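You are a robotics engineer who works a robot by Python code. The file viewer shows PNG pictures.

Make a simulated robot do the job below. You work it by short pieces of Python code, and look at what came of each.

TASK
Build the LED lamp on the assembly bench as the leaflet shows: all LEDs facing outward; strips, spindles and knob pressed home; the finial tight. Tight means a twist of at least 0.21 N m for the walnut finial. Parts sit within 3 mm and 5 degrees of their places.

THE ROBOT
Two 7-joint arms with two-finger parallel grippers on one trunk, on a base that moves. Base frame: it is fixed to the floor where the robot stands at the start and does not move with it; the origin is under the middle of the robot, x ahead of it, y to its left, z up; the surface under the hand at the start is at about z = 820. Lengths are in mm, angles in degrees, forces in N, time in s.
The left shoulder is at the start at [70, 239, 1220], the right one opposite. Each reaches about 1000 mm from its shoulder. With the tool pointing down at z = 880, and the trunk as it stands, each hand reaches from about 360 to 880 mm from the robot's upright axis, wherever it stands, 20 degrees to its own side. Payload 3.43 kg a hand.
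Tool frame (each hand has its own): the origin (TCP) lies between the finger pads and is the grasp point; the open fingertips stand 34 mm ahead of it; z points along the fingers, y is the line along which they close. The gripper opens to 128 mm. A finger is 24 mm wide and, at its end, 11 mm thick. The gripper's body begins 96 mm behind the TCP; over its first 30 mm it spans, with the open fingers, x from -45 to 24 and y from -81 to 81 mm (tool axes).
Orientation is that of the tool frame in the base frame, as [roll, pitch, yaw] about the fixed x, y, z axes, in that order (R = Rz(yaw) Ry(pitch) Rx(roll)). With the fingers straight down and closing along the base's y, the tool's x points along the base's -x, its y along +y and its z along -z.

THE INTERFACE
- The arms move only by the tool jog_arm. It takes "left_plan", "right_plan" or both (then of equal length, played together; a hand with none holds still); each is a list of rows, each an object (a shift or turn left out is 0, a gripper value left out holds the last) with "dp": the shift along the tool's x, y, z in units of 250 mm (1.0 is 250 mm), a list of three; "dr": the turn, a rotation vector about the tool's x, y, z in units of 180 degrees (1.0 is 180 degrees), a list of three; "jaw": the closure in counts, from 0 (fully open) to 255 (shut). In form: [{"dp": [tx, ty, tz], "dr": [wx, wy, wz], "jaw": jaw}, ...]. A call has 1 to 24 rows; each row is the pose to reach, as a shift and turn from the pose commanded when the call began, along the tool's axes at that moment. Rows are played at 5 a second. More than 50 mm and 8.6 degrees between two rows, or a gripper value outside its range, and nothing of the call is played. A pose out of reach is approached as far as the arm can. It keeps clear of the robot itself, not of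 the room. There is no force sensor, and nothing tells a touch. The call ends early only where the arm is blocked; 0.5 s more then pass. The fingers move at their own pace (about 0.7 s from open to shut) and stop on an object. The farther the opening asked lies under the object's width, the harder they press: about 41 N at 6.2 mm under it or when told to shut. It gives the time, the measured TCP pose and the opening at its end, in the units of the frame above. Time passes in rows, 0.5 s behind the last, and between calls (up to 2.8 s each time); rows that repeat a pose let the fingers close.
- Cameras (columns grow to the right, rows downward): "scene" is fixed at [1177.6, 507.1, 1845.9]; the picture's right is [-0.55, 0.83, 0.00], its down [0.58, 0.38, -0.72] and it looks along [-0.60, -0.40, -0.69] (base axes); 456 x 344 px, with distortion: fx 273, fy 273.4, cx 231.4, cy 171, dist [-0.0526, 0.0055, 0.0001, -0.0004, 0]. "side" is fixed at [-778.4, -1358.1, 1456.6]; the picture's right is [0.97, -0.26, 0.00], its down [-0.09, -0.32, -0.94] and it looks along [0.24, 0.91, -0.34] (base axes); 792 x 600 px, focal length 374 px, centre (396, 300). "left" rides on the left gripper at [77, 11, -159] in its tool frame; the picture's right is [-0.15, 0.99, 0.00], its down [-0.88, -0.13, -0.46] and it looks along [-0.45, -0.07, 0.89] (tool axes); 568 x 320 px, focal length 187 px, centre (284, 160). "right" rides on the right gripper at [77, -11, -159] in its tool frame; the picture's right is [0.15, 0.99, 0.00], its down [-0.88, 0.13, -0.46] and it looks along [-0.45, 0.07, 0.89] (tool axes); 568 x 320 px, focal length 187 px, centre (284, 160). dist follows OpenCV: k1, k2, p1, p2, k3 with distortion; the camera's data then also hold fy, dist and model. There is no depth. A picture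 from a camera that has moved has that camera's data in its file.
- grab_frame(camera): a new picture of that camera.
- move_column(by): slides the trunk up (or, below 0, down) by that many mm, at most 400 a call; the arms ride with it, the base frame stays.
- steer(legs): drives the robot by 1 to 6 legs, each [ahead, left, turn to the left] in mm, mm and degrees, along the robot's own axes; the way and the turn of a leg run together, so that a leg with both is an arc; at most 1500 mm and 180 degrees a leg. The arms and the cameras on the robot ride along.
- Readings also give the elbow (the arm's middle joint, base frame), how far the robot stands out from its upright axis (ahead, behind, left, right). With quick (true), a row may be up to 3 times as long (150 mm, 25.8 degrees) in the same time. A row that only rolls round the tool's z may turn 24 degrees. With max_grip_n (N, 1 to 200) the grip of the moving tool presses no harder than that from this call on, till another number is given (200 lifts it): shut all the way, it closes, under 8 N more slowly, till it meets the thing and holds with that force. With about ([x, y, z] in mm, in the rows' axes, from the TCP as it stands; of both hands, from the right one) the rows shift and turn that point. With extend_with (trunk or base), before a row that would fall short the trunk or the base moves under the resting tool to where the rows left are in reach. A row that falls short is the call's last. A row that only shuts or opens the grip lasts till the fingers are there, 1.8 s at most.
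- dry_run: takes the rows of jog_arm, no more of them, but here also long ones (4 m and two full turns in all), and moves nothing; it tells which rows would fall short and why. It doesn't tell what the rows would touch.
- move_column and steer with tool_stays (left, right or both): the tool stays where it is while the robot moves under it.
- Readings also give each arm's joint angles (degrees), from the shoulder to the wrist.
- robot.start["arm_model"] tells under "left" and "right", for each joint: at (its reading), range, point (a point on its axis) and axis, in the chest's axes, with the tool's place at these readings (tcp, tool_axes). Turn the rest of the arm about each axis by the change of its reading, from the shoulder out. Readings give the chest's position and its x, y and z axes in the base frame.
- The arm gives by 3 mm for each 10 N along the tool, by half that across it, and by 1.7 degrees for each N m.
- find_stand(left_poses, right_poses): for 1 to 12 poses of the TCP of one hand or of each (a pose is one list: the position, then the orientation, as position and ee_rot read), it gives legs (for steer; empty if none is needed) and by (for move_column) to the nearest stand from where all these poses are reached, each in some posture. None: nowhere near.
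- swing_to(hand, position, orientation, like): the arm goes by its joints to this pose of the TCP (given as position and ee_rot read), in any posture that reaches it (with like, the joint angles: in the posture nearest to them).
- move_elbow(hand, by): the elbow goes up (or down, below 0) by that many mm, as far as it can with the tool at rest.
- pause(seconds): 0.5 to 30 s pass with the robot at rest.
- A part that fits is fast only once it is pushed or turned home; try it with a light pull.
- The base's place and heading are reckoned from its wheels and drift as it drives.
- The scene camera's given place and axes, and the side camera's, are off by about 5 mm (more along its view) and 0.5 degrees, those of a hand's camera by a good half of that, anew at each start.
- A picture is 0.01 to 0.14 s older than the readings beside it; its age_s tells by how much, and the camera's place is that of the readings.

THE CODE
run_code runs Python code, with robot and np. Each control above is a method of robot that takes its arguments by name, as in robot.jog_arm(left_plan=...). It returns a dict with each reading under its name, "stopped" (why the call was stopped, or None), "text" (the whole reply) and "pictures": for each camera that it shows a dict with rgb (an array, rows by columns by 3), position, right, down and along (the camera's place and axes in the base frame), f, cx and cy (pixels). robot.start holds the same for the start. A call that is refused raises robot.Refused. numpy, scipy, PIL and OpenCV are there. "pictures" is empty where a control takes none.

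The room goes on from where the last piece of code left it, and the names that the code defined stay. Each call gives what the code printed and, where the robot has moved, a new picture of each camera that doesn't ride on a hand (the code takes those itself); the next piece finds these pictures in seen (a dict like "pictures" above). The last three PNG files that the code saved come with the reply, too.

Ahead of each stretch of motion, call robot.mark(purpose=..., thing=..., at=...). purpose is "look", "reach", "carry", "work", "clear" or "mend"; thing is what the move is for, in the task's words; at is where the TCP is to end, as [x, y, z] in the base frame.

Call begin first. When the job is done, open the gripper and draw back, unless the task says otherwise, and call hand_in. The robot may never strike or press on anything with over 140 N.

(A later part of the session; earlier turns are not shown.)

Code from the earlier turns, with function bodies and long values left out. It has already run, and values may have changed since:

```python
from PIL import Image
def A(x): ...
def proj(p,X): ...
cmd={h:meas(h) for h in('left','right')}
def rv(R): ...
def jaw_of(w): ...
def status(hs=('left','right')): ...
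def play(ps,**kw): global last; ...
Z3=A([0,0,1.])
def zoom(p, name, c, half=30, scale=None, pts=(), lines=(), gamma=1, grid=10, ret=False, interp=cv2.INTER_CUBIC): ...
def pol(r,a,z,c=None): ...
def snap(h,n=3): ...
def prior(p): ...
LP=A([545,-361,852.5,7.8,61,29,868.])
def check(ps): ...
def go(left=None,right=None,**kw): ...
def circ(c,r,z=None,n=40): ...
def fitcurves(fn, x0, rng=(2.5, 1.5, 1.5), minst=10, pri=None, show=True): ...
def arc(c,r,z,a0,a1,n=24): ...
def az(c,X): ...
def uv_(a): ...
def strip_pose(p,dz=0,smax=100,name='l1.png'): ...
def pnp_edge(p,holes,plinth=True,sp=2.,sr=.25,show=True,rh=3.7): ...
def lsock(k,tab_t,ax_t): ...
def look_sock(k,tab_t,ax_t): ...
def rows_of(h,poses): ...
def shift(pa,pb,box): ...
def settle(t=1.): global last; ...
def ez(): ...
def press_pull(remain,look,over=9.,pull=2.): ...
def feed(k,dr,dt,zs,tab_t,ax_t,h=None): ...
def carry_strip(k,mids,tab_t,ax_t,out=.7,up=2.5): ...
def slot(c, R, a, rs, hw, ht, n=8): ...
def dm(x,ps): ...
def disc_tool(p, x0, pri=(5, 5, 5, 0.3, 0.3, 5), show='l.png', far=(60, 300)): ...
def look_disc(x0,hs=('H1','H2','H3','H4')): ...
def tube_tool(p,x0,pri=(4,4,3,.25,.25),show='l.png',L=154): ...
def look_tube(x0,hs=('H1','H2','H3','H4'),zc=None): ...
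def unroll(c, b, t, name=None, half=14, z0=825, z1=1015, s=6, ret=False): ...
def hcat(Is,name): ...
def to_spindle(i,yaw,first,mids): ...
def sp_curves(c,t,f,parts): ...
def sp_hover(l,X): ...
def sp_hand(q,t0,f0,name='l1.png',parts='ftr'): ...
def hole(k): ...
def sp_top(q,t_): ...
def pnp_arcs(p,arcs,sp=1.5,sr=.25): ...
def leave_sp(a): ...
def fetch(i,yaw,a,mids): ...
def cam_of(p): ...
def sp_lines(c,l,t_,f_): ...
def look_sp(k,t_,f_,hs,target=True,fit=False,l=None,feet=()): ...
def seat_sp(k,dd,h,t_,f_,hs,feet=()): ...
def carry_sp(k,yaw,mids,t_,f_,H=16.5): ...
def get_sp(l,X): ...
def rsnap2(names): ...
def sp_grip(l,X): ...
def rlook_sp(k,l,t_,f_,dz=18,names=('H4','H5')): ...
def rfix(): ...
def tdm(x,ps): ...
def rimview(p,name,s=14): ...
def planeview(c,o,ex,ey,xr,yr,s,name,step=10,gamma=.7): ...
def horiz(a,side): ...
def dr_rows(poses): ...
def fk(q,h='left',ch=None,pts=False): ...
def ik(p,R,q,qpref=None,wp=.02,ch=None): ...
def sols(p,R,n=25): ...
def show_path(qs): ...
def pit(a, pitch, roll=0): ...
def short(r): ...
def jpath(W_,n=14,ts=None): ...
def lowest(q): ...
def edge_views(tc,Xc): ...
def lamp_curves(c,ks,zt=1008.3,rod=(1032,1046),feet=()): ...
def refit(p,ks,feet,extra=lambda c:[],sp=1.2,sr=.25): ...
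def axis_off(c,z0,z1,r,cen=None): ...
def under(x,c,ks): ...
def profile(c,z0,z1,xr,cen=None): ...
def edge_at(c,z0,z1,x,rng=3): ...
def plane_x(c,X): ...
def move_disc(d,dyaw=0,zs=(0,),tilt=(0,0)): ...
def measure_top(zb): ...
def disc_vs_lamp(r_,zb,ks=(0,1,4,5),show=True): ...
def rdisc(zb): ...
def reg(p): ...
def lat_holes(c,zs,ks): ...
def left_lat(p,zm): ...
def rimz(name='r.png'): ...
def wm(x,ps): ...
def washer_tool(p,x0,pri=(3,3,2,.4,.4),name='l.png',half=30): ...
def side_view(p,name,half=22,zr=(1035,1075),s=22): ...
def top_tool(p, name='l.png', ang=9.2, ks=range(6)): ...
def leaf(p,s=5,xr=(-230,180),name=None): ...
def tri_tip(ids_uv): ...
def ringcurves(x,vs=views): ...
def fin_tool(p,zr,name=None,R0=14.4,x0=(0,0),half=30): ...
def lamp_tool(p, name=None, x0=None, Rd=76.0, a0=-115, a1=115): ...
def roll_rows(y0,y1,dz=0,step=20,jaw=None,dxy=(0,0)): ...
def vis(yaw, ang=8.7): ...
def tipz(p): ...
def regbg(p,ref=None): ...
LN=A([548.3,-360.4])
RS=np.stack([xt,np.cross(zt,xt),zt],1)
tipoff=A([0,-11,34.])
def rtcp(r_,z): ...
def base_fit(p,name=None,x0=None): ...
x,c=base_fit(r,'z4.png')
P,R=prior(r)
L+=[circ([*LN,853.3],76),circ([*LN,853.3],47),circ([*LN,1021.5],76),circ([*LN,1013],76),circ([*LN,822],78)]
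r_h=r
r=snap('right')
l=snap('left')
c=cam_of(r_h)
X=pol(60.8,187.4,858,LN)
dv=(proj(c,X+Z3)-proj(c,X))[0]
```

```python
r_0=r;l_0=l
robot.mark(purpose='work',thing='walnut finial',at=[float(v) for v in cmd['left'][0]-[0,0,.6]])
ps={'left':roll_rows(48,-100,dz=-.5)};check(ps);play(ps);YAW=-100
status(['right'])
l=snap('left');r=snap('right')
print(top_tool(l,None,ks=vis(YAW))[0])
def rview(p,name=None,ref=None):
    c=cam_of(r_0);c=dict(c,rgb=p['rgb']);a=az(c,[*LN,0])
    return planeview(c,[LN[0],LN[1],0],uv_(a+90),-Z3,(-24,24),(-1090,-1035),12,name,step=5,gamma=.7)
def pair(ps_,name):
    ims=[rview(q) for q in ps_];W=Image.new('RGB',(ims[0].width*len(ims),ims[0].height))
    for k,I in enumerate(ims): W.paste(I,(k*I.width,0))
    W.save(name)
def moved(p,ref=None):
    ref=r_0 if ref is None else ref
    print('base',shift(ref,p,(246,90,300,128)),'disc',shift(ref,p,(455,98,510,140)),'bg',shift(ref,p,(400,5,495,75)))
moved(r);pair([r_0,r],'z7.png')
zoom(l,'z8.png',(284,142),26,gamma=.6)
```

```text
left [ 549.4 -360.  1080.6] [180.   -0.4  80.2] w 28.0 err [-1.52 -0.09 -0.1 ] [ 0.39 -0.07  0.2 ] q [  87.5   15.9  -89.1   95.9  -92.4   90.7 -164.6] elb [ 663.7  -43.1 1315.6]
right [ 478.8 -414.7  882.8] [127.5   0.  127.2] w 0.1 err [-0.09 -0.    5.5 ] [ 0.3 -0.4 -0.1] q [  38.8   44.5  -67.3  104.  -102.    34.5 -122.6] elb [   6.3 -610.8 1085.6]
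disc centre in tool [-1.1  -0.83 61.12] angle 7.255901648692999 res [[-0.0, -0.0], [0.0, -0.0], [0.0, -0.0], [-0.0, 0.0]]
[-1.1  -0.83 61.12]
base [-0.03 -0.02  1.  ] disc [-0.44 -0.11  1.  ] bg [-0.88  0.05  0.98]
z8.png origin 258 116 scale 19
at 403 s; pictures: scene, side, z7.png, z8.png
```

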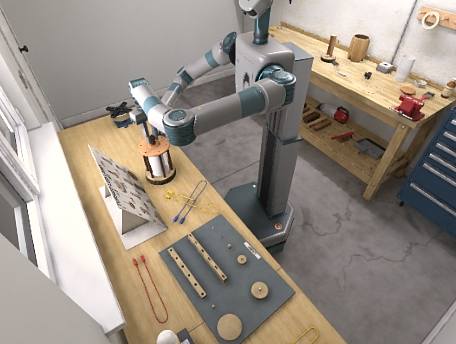

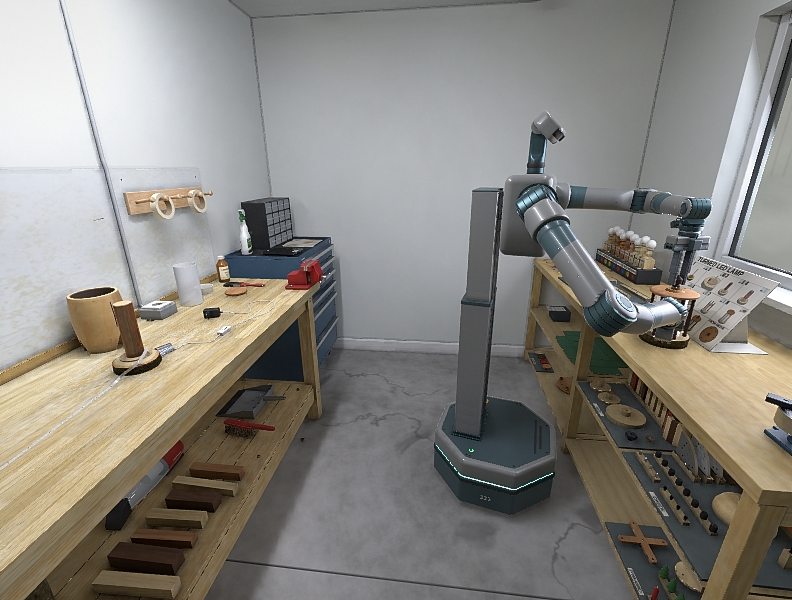

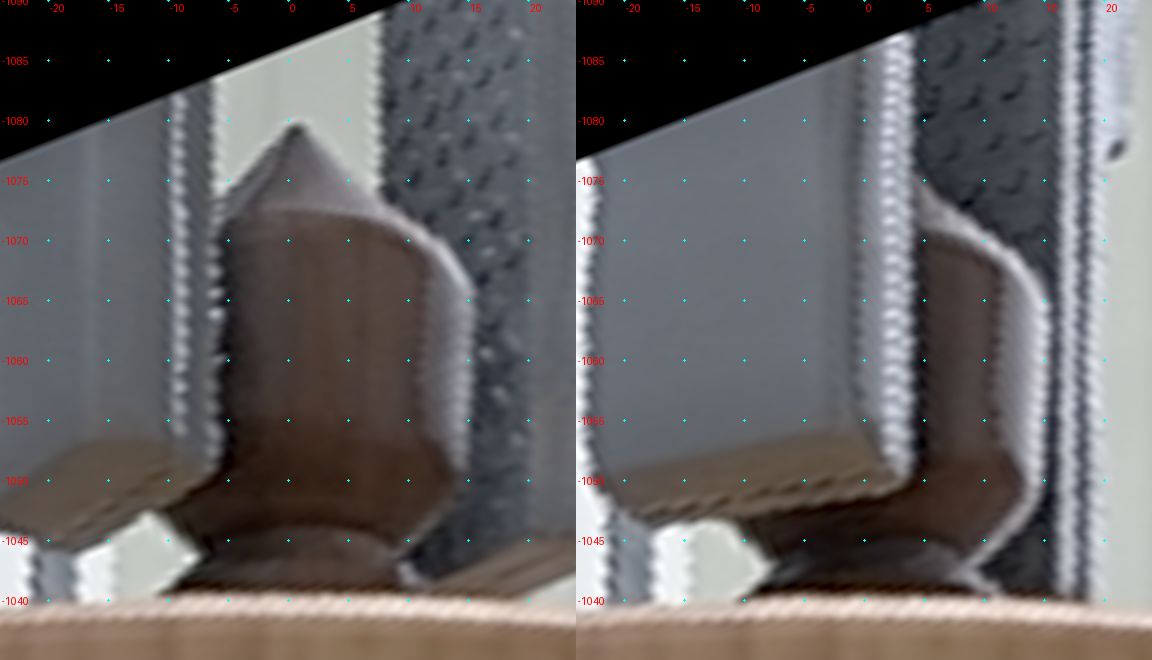

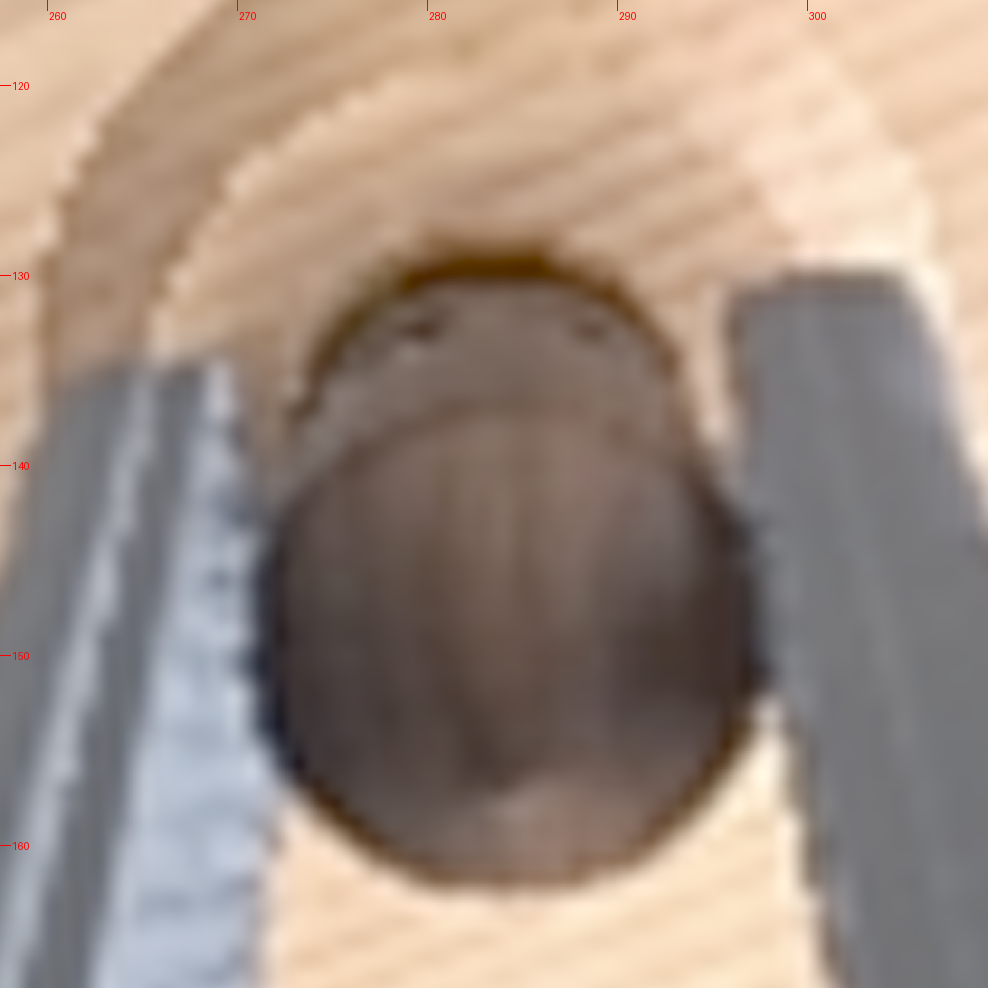

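```python
def wind_back(y0,y1=228,w=42,dz=0,dxy=(0,0)):
    j=jaw_of(w);rows=[(cmd['left'][0],cmd['left'][1],j)]+roll_rows(y0,y1,dz=dz,step=23,jaw=j,dxy=dxy)
    ps={'left':rows};check(ps);play(ps)
wind_back(-100,dz=1.,dxy=(-.7,.3));YAW=228
l=snap('left');r=snap('right')
print(top_tool(l,None,ks=vis(YAW))[0]);moved(r);pair([r_0,r],'z9.png')
zoom(l,'a1.png',(284,142),30,gamma=.6)
r_1=r;l_1=l
```

```text
Traceback (most recent call last):
  File "code193", line 4, in <module>
    wind_back(-100,dz=1.,dxy=(-.7,.3));YAW=228
    ~~~~~~~~~^^^^^^^^^^^^^^^^^^^^^^^^^
  File "code193", line 3, in wind_back
    ps={'left':rows};check(ps);play(ps)
                     ~~~~~^^^^
  File "code22", line 5, in check
    if 'every row is in reach' not in t: raise RuntimeError(t)
                                         ^^^^^^^^^^^^^^^^^^^^^
RuntimeError: left hand would fall short: row 16, 17 (row 16: joint 7 at its end (1 is at the shoulder); short by 1.0 mm and 34.0 degrees; another posture of the arm reaches the last pose; with extend_with the robot looks for a place from which the rows are in reach)
at 403 s; pictures: scene, side
```

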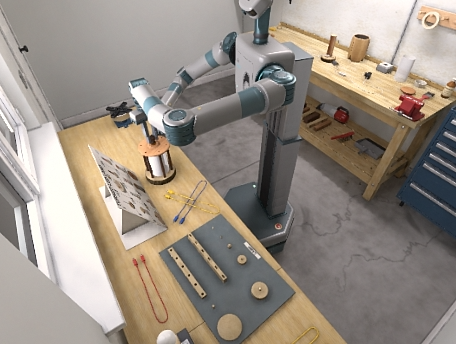

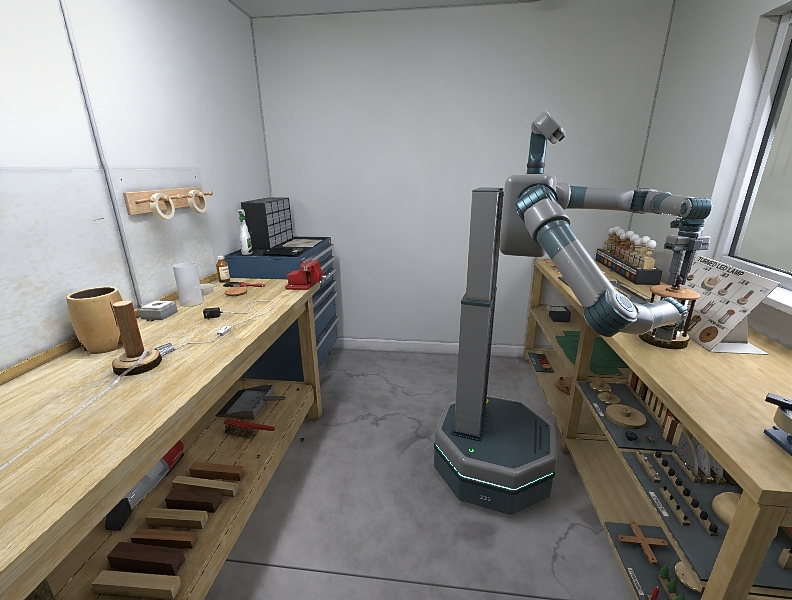

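```python
def rows_of(h,poses):
    p0,R0=cmd[h];out=[];prev=np.zeros(3)
    for p,R,j in poses:
        v=rv(R0.T@R);n=np.linalg.norm(v)
        if n>.1:
            v2=v*(1-2*np.pi/n)
            if np.linalg.norm(v2-prev)<np.linalg.norm(v-prev): v=v2
        prev=v;out.append(dict(dp=list(map(float,R0.T@(p-p0)/250)),dr=list(map(float,v/np.pi)),jaw=int(round(j))))
    return out
print(np.round([x['dr'][2]*180 for x in rows_of('left',roll_rows(-100,228,step=23))],1))
wind_back(-100,dz=1.,dxy=(-.7,.3));YAW=228
l=snap('left');r=snap('right')
print(top_tool(l,None,ks=vis(YAW))[0]);moved(r);pair([r_0,r],'z9.png')
zoom(l,'a1.png',(284,142),30,gamma=.6)
r_1=r;l_1=l
```

```text
[ -12.   -33.9  -55.8  -77.6  -99.5 -121.4 -143.2 -165.1 -187.  -208.8 -230.7 -252.6 -274.4 -296.3 -318.2 -328. ]
left [ 548.5 -361.  1080.5] [179.9   0.   47.9] w 41.9 err [-1.72 -1.39 -1.2 ] [-0.07 -0.07 -0.1 ] q [ 82.3  15.7 -81.8  96.3 -96.9  96.7 162.9] elb [ 658.9  -38.2 1280. ]
disc centre in tool [-0.89 -0.51 60.6 ] angle 7.610179014678846 res [[-0.0, 0.1], [0.1, -0.0], [-0.1, 0.0], [0.0, -0.1]]
[-0.89 -0.51 60.6 ]
base [-0.05 -0.06  1.  ] disc [-0.44 -0.29  0.99] bg [-0.98 -0.04  0.98]
a1.png origin 254 112 scale 16
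at 408 s; pictures: scene, side, z9.png, a1.png
```

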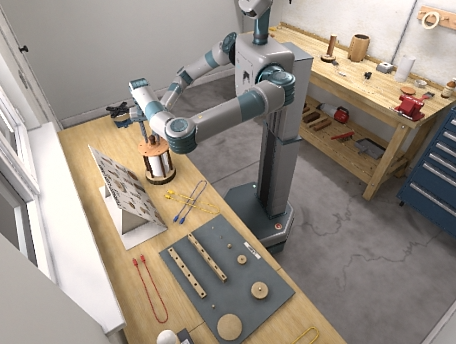

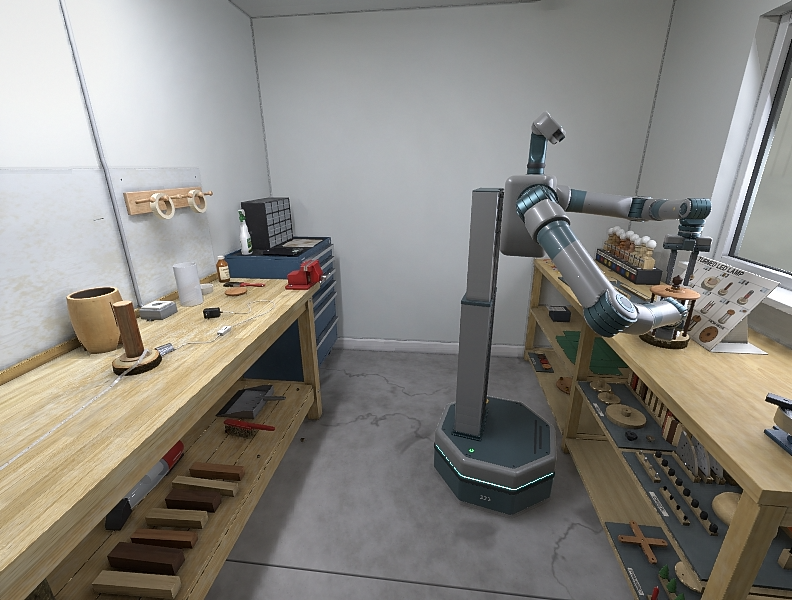

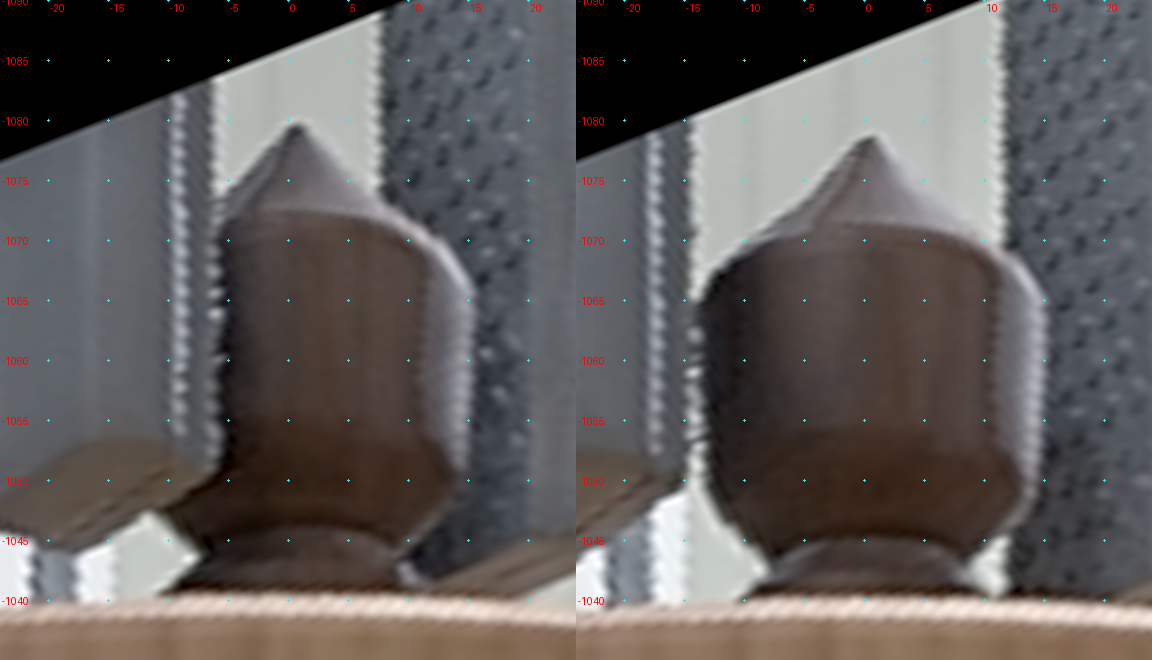

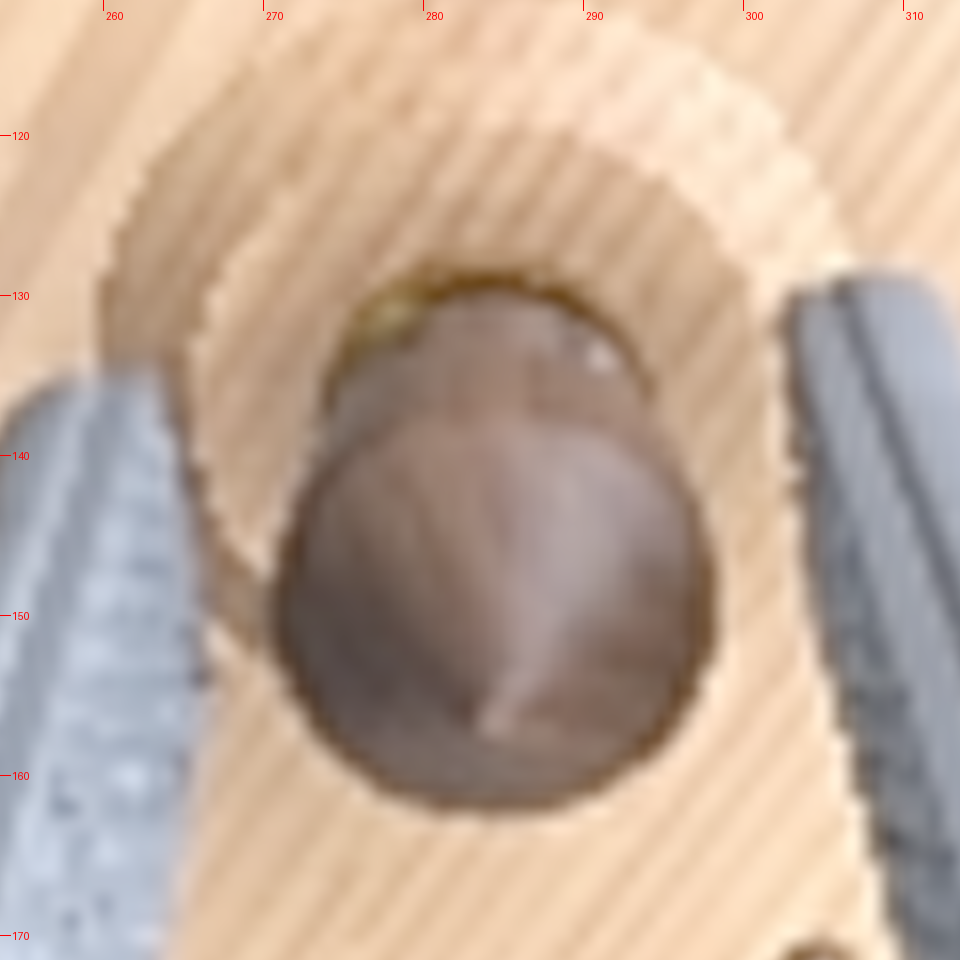

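```python
def stroke(y0,y1,dz,F=30,step=20):
    rows=[(cmd['left'][0],cmd['left'][1],255)]+roll_rows(y0,y1,dz=dz,step=step,jaw=255)
    ps={'left':rows};check(ps);play(ps,max_grip_n=F)
robot.mark(purpose='work',thing='walnut finial',at=[float(v) for v in cmd['left'][0]-[0,0,1.8]])
stroke(228,-100,-1.8);YAW=-100
status(['right'])
l=snap('left');r=snap('right')
print(top_tool(l,None,ks=vis(YAW))[0]);moved(r);pair([r_1,r],'a2.png')
zoom(l,'a3.png',(284,142),30,gamma=.6)
```

```text
left [ 548.1 -360.1 1077.8] [179.6  -0.2  80.2] w 28.0 err [-2.12 -0.49 -2.1 ] [ 0.13 -0.43  0.2 ] q [  87.5   15.9  -89.1   96.3  -92.8   90.6 -164.2] elb [ 659.6  -39.4 1313.8]
right [ 478.9 -414.7  882.8] [127.5   0.  127.2] w 0.1 err [ 0.01 -0.    5.5 ] [ 0.3 -0.4 -0.1] q [  38.9   44.6  -67.2  104.3 -102.1   34.7 -122.3] elb [   6.1 -611.1 1084.7]
disc centre in tool [-0.48 -0.87 58.93] angle 7.495380785504929 res [[0.0, -0.1], [-0.0, 0.1], [-0.0, -0.1], [0.0, 0.0]]
[-0.48 -0.87 58.93]
base [-0.04 -0.06  1.  ] disc [-0.41 -0.32  0.99] bg [-0.9  -0.03  0.98]
a3.png origin 254 112 scale 16
at 413 s; pictures: scene, side, a2.png, a3.png
```

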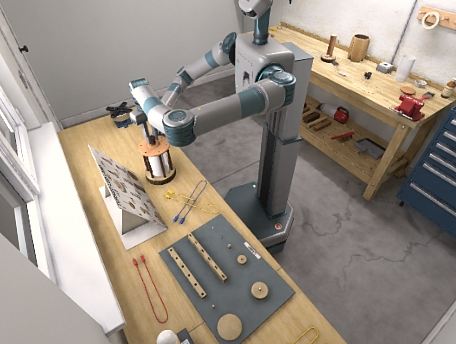

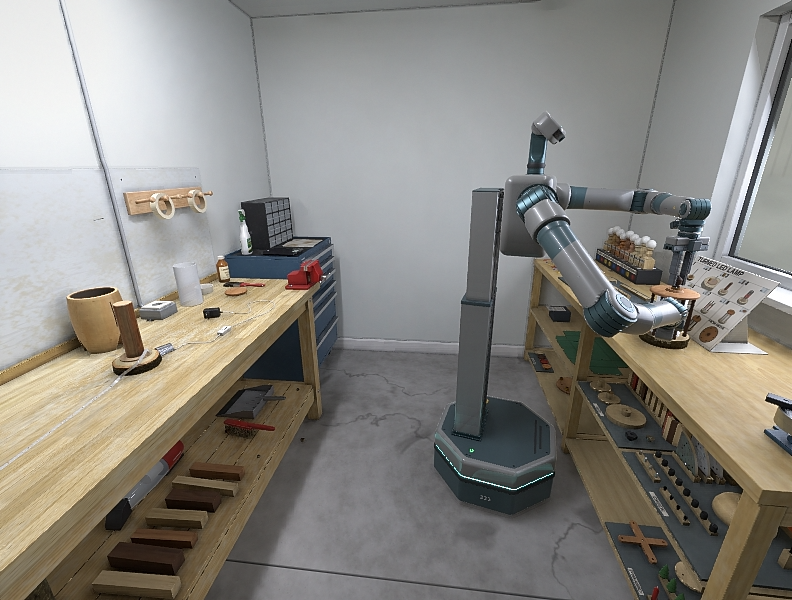

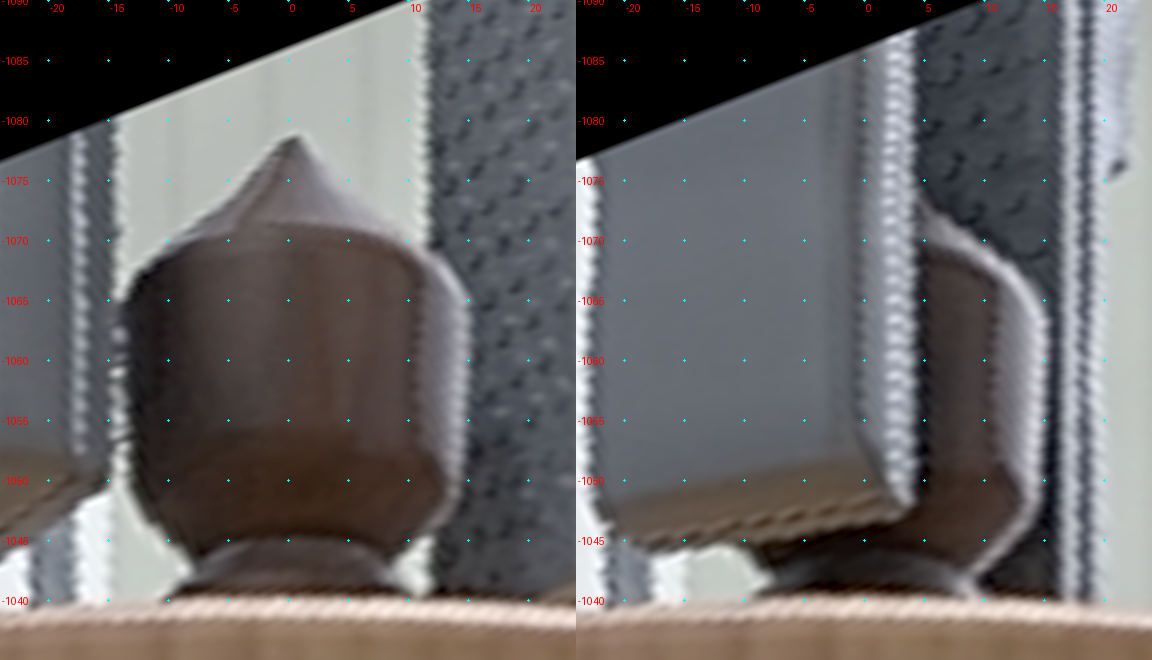

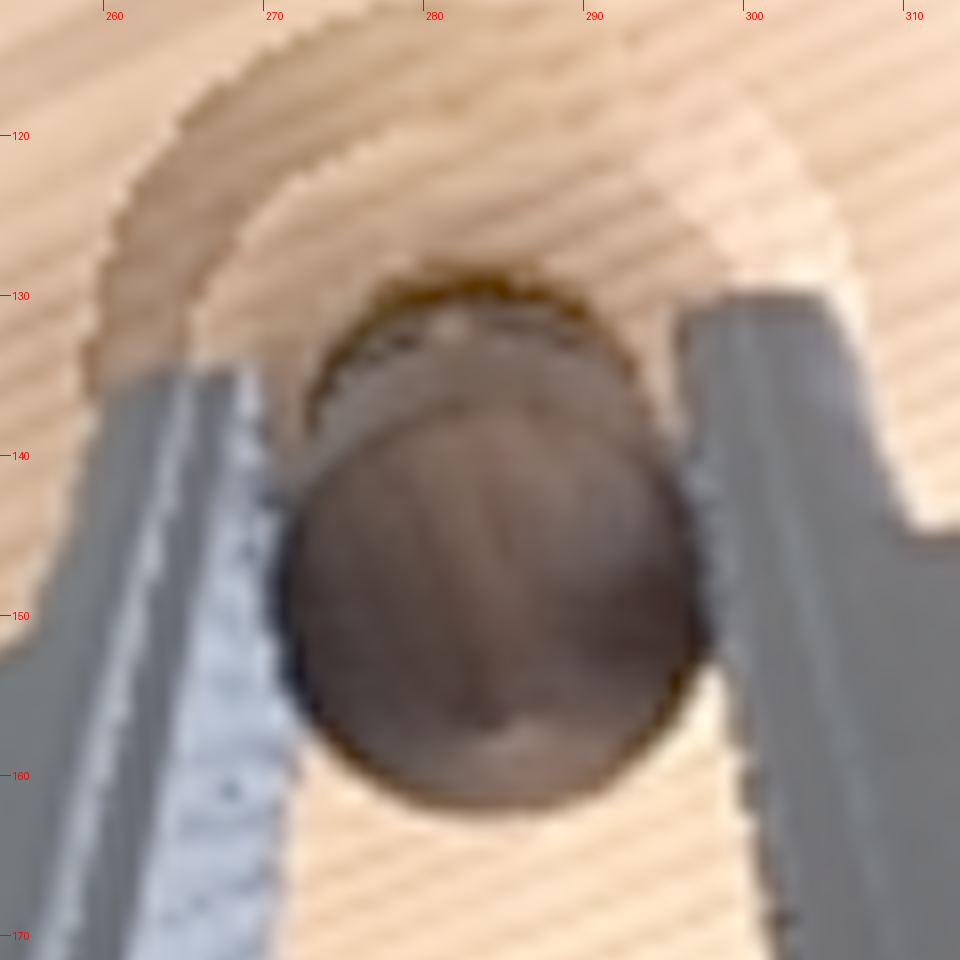

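```python
l_2e=l
wind_back(-100,dz=.2);YAW=228
l=snap('left');r=snap('right')
print(top_tool(l,None,ks=vis(YAW))[0]);moved(r);pair([r_1,r],'a4.png')
print('finial shift',shift(r_1,r,(528,203,552,226)),(proj(cam_of(r_0),A([[*LN,1075],[*LN,1074]]))))
zoom(l,'a5.png',(284,142),30,gamma=.6)
r_2=r;l_2=l
```

```text
left [ 548.2 -359.8 1077.5] [-179.5    0.    47.9] w 42.1 err [-2.02 -0.19 -2.6 ] [ 0.33  0.37 -0.1 ] q [ 82.5  15.6 -82.2  96.  -96.5  96.5 162.6] elb [ 659.4  -40.5 1280.2]
disc centre in tool [-0.79  0.21 58.5 ] angle 7.844234251620739 res [[0.0, -0.0], [0.0, 0.0], [-0.0, 0.0], [-0.0, -0.0]]
[-0.79  0.21 58.5 ]
base [-0.06 -0.09  1.  ] disc [-0.48 -0.39  0.99] bg [-1.04 -0.17  0.98]
finial shift [-2.22 -0.8   0.99] [[545.81 217.91]
 [543.93 217.23]]
a5.png origin 254 112 scale 16
at 417 s; pictures: scene, side, a4.png, a5.png
```

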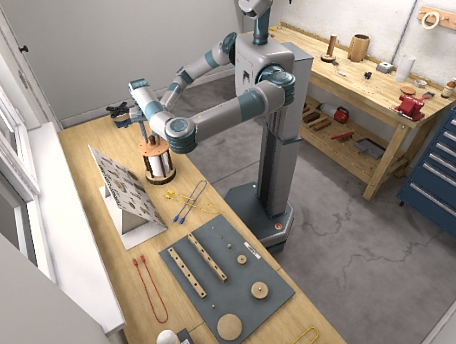

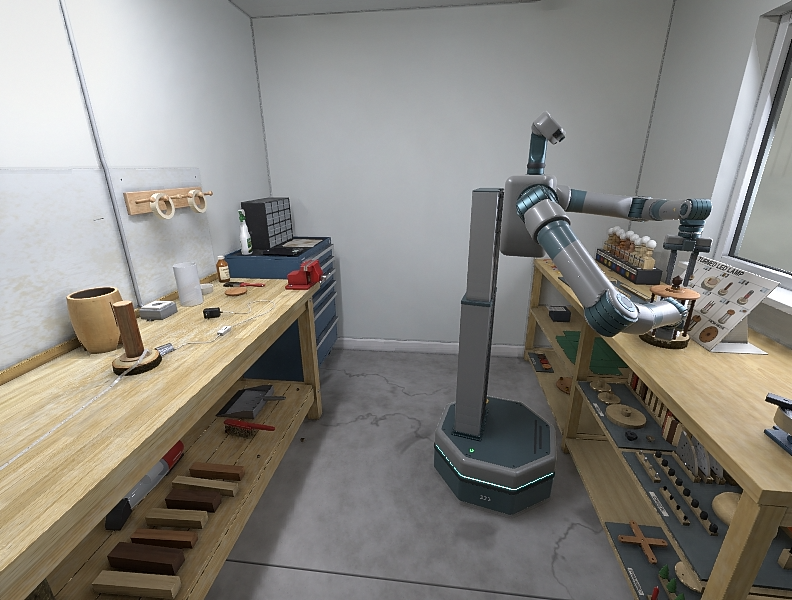

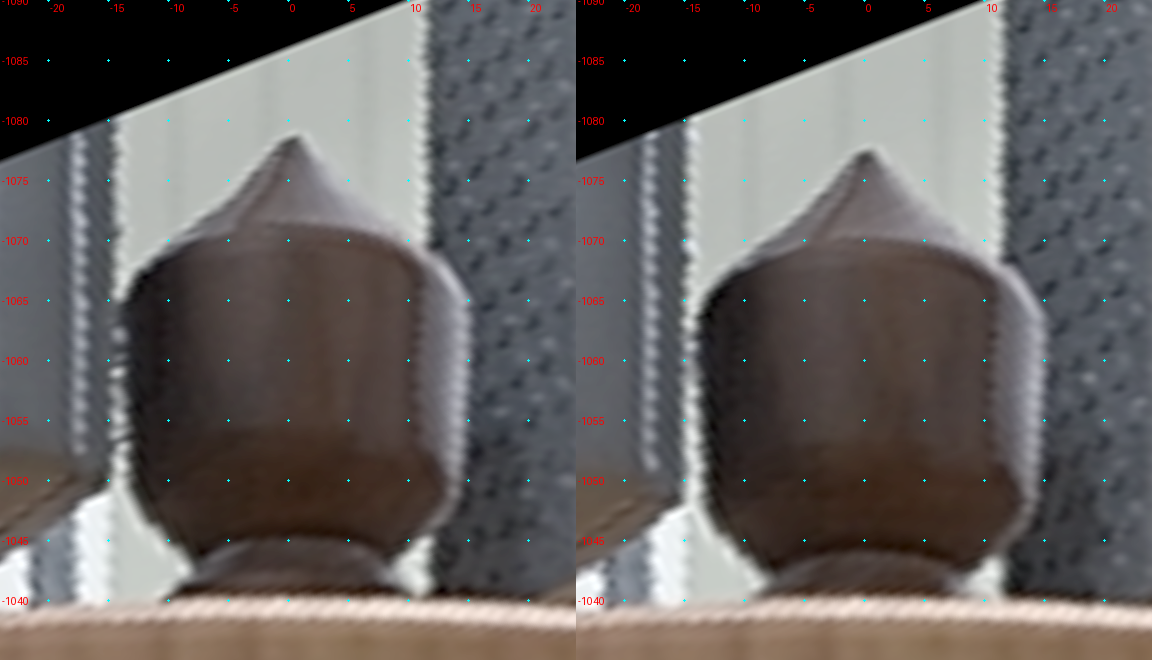

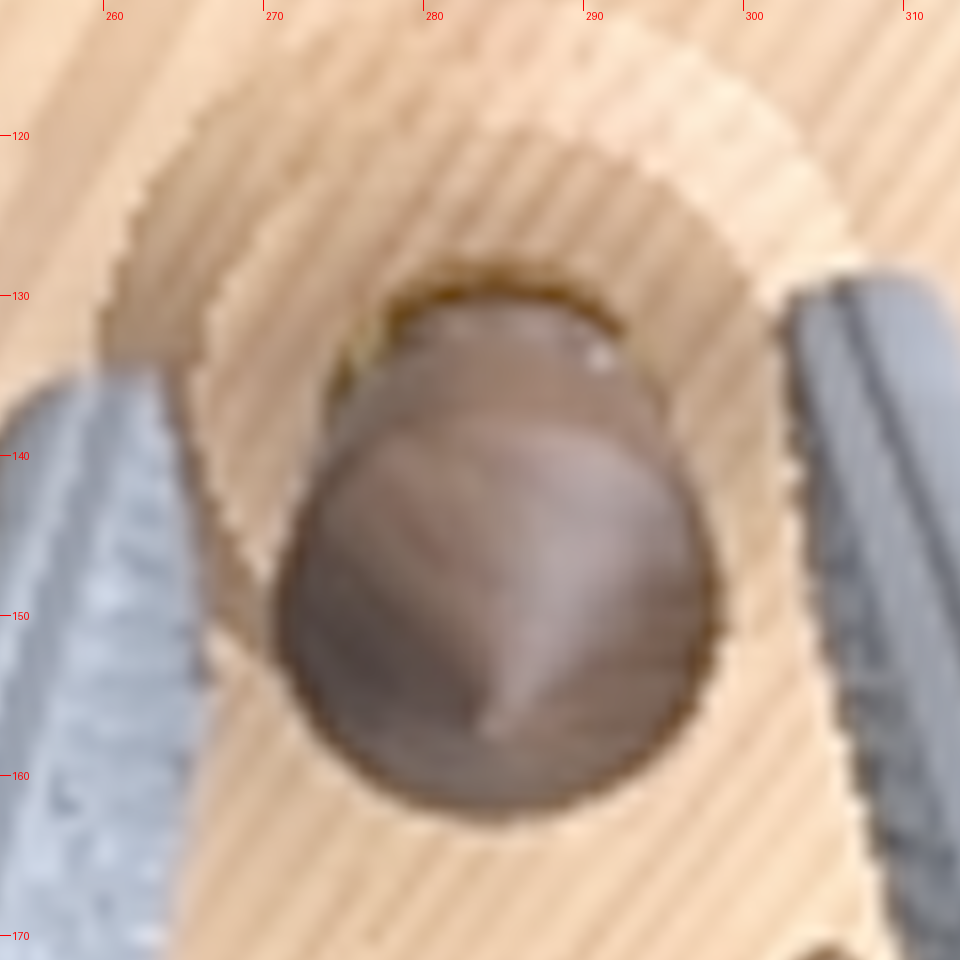

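```python
robot.mark(purpose='work',thing='walnut finial',at=[float(v) for v in cmd['left'][0]-[0,0,1.4]])
stroke(228,-100,-1.4);YAW=-100
l=snap('left');r=snap('right')
print(top_tool(l,None,ks=vis(YAW))[0]);moved(r);pair([r_2,r],'a6.png')
def lpair(ps_,name,half=24):
    ims=[zoom(q,'t',(284,145),half,gamma=.6,ret=True,scale=12) for q in ps_];W=Image.new('RGB',(ims[0].width*len(ims),ims[0].height))
    for k,I in enumerate(ims): W.paste(I,(k*I.width,0))
    W.save(name)
lpair([l_2e,l_2,l],'a7.png')
```

```text
left [ 548.7 -360.  1077.3] [-179.9   -0.2   80.1] w 27.9 err [-1.52 -0.39 -1.4 ] [0.21 0.06 0.1 ] q [  87.4   16.   -89.1   96.   -92.5   90.5 -164.6] elb [ 662.2  -39.6 1316.3]
disc centre in tool [-0.6  -0.73 58.03] angle 7.496828248682245 res [[0.1, -0.0], [-0.0, 0.1], [-0.0, -0.0], [-0.0, -0.0]]
[-0.6  -0.73 58.03]
base [-0.07 -0.08  1.  ] disc [-0.46 -0.47  0.99] bg [-1.12 -0.2   0.97]
t origin 260 121 scale 12
t origin 260 121 scale 12
t origin 260 121 scale 12
at 422 s; pictures: scene, side, a6.png, a7.png
```

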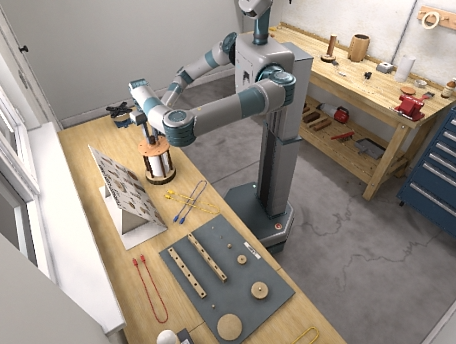

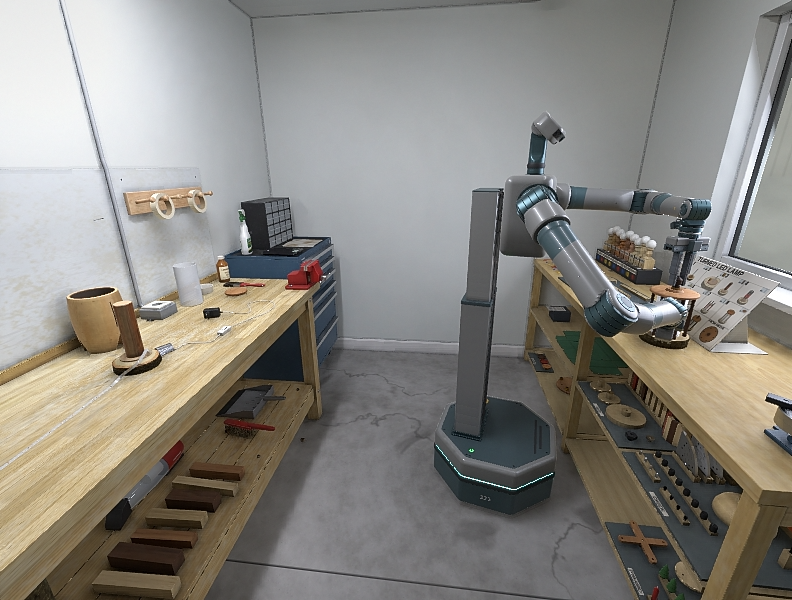

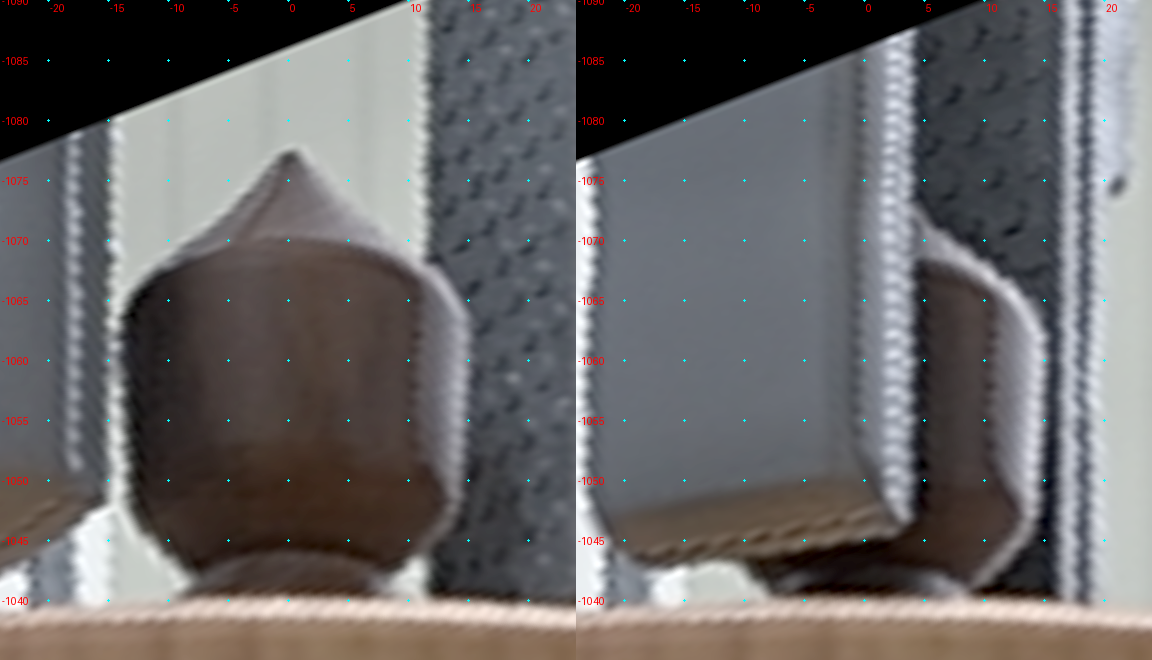

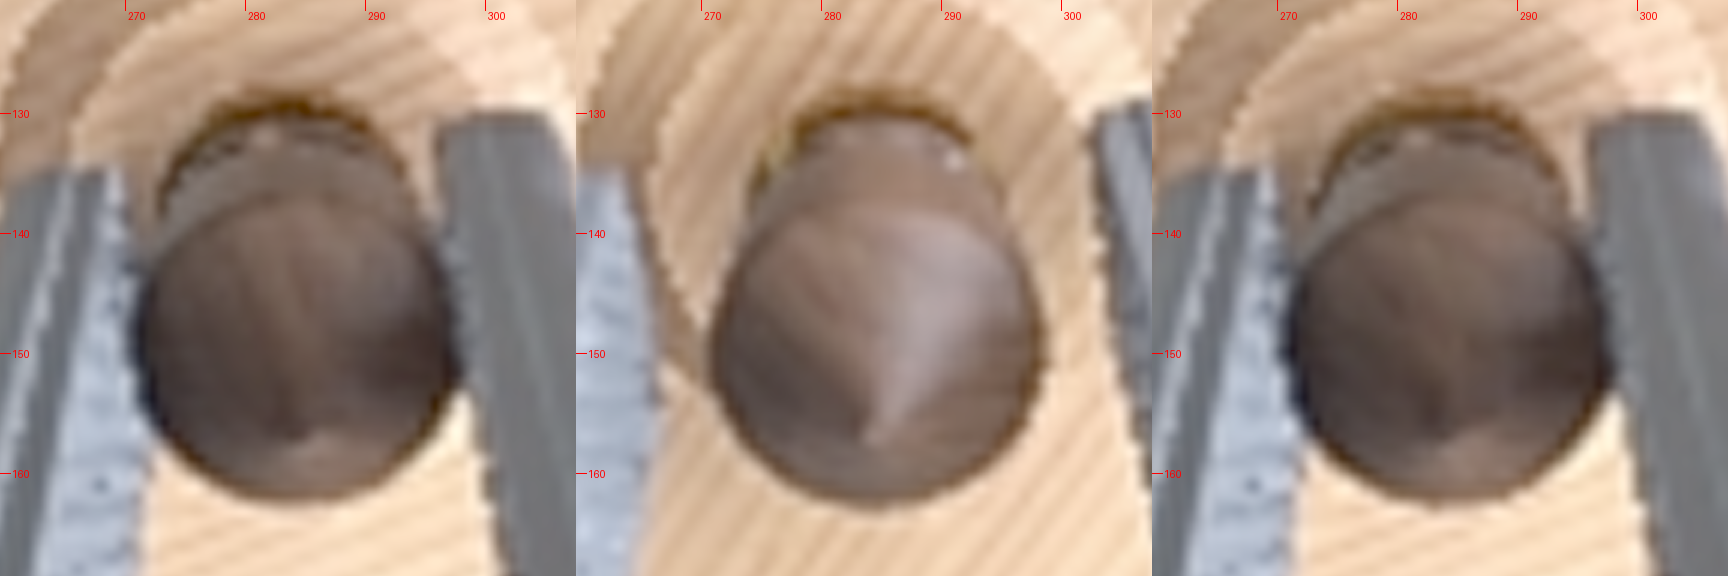

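```python
l_3e=l
robot.mark(purpose='work',thing='walnut finial',at=[float(v) for v in cmd['left'][0]-[0,0,1.2]])
wind_back(-100,dz=.1)
l_3=snap('left');r_3=snap('right');c0=top_tool(l_3,None,ks=vis(228))[0]
print('finial shift',shift(r_2,r_3,(526,202,550,225)));moved(r_3)
assert np.hypot(c0[0]+.7,c0[1]+.3)<1.6
stroke(228,-100,-1.3);YAW=-100
l=snap('left');r=snap('right')
print(top_tool(l,None,ks=vis(YAW))[0]);moved(r);pair([r_2,r_3,r],'a8.png')
lpair([l_3e,l_3,l],'a9.png')
```

```text
left [ 548.4 -359.9 1077.3] [-179.9   -0.1   48. ] w 41.7 err [-1.82 -0.29 -1.5 ] [0.14 0.01 0.  ] q [ 82.2  15.6 -81.9  96.1 -97.   96.8 163. ] elb [ 660.3  -39.6 1280.4]
disc centre in tool [-0.82  0.   57.82] angle 7.730468105781228 res [[0.1, 0.0], [-0.0, 0.0], [-0.0, 0.0], [-0.0, -0.0]]
finial shift [-2.14 -0.82  1.  ]
base [-0.08 -0.07  1.  ] disc [-0.4  -0.5   0.99] bg [-1.07 -0.17  0.97]
left [ 547.9 -361.6 1076.1] [180.   -0.2  80. ] w 27.9 err [-2.32 -1.99 -1.4 ] [ 0.2  -0.03 -0.  ] q [  87.3   16.   -89.2   96.2  -92.7   90.4 -164.5] elb [ 660.3  -39.9 1314. ]
disc centre in tool [-0.57 -0.73 57.09] angle 7.569228700510702 res [[0.1, -0.1], [0.0, 0.2], [-0.0, -0.0], [-0.0, -0.0]]
[-0.57 -0.73 57.09]
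base [-0.09 -0.11  1.  ] disc [-0.44 -0.55  0.99] bg [-1.21 -0.21  0.97]
t origin 260 121 scale 12
t origin 260 121 scale 12
t origin 260 121 scale 12
at 431 s; pictures: scene, side, a8.png, a9.png
```

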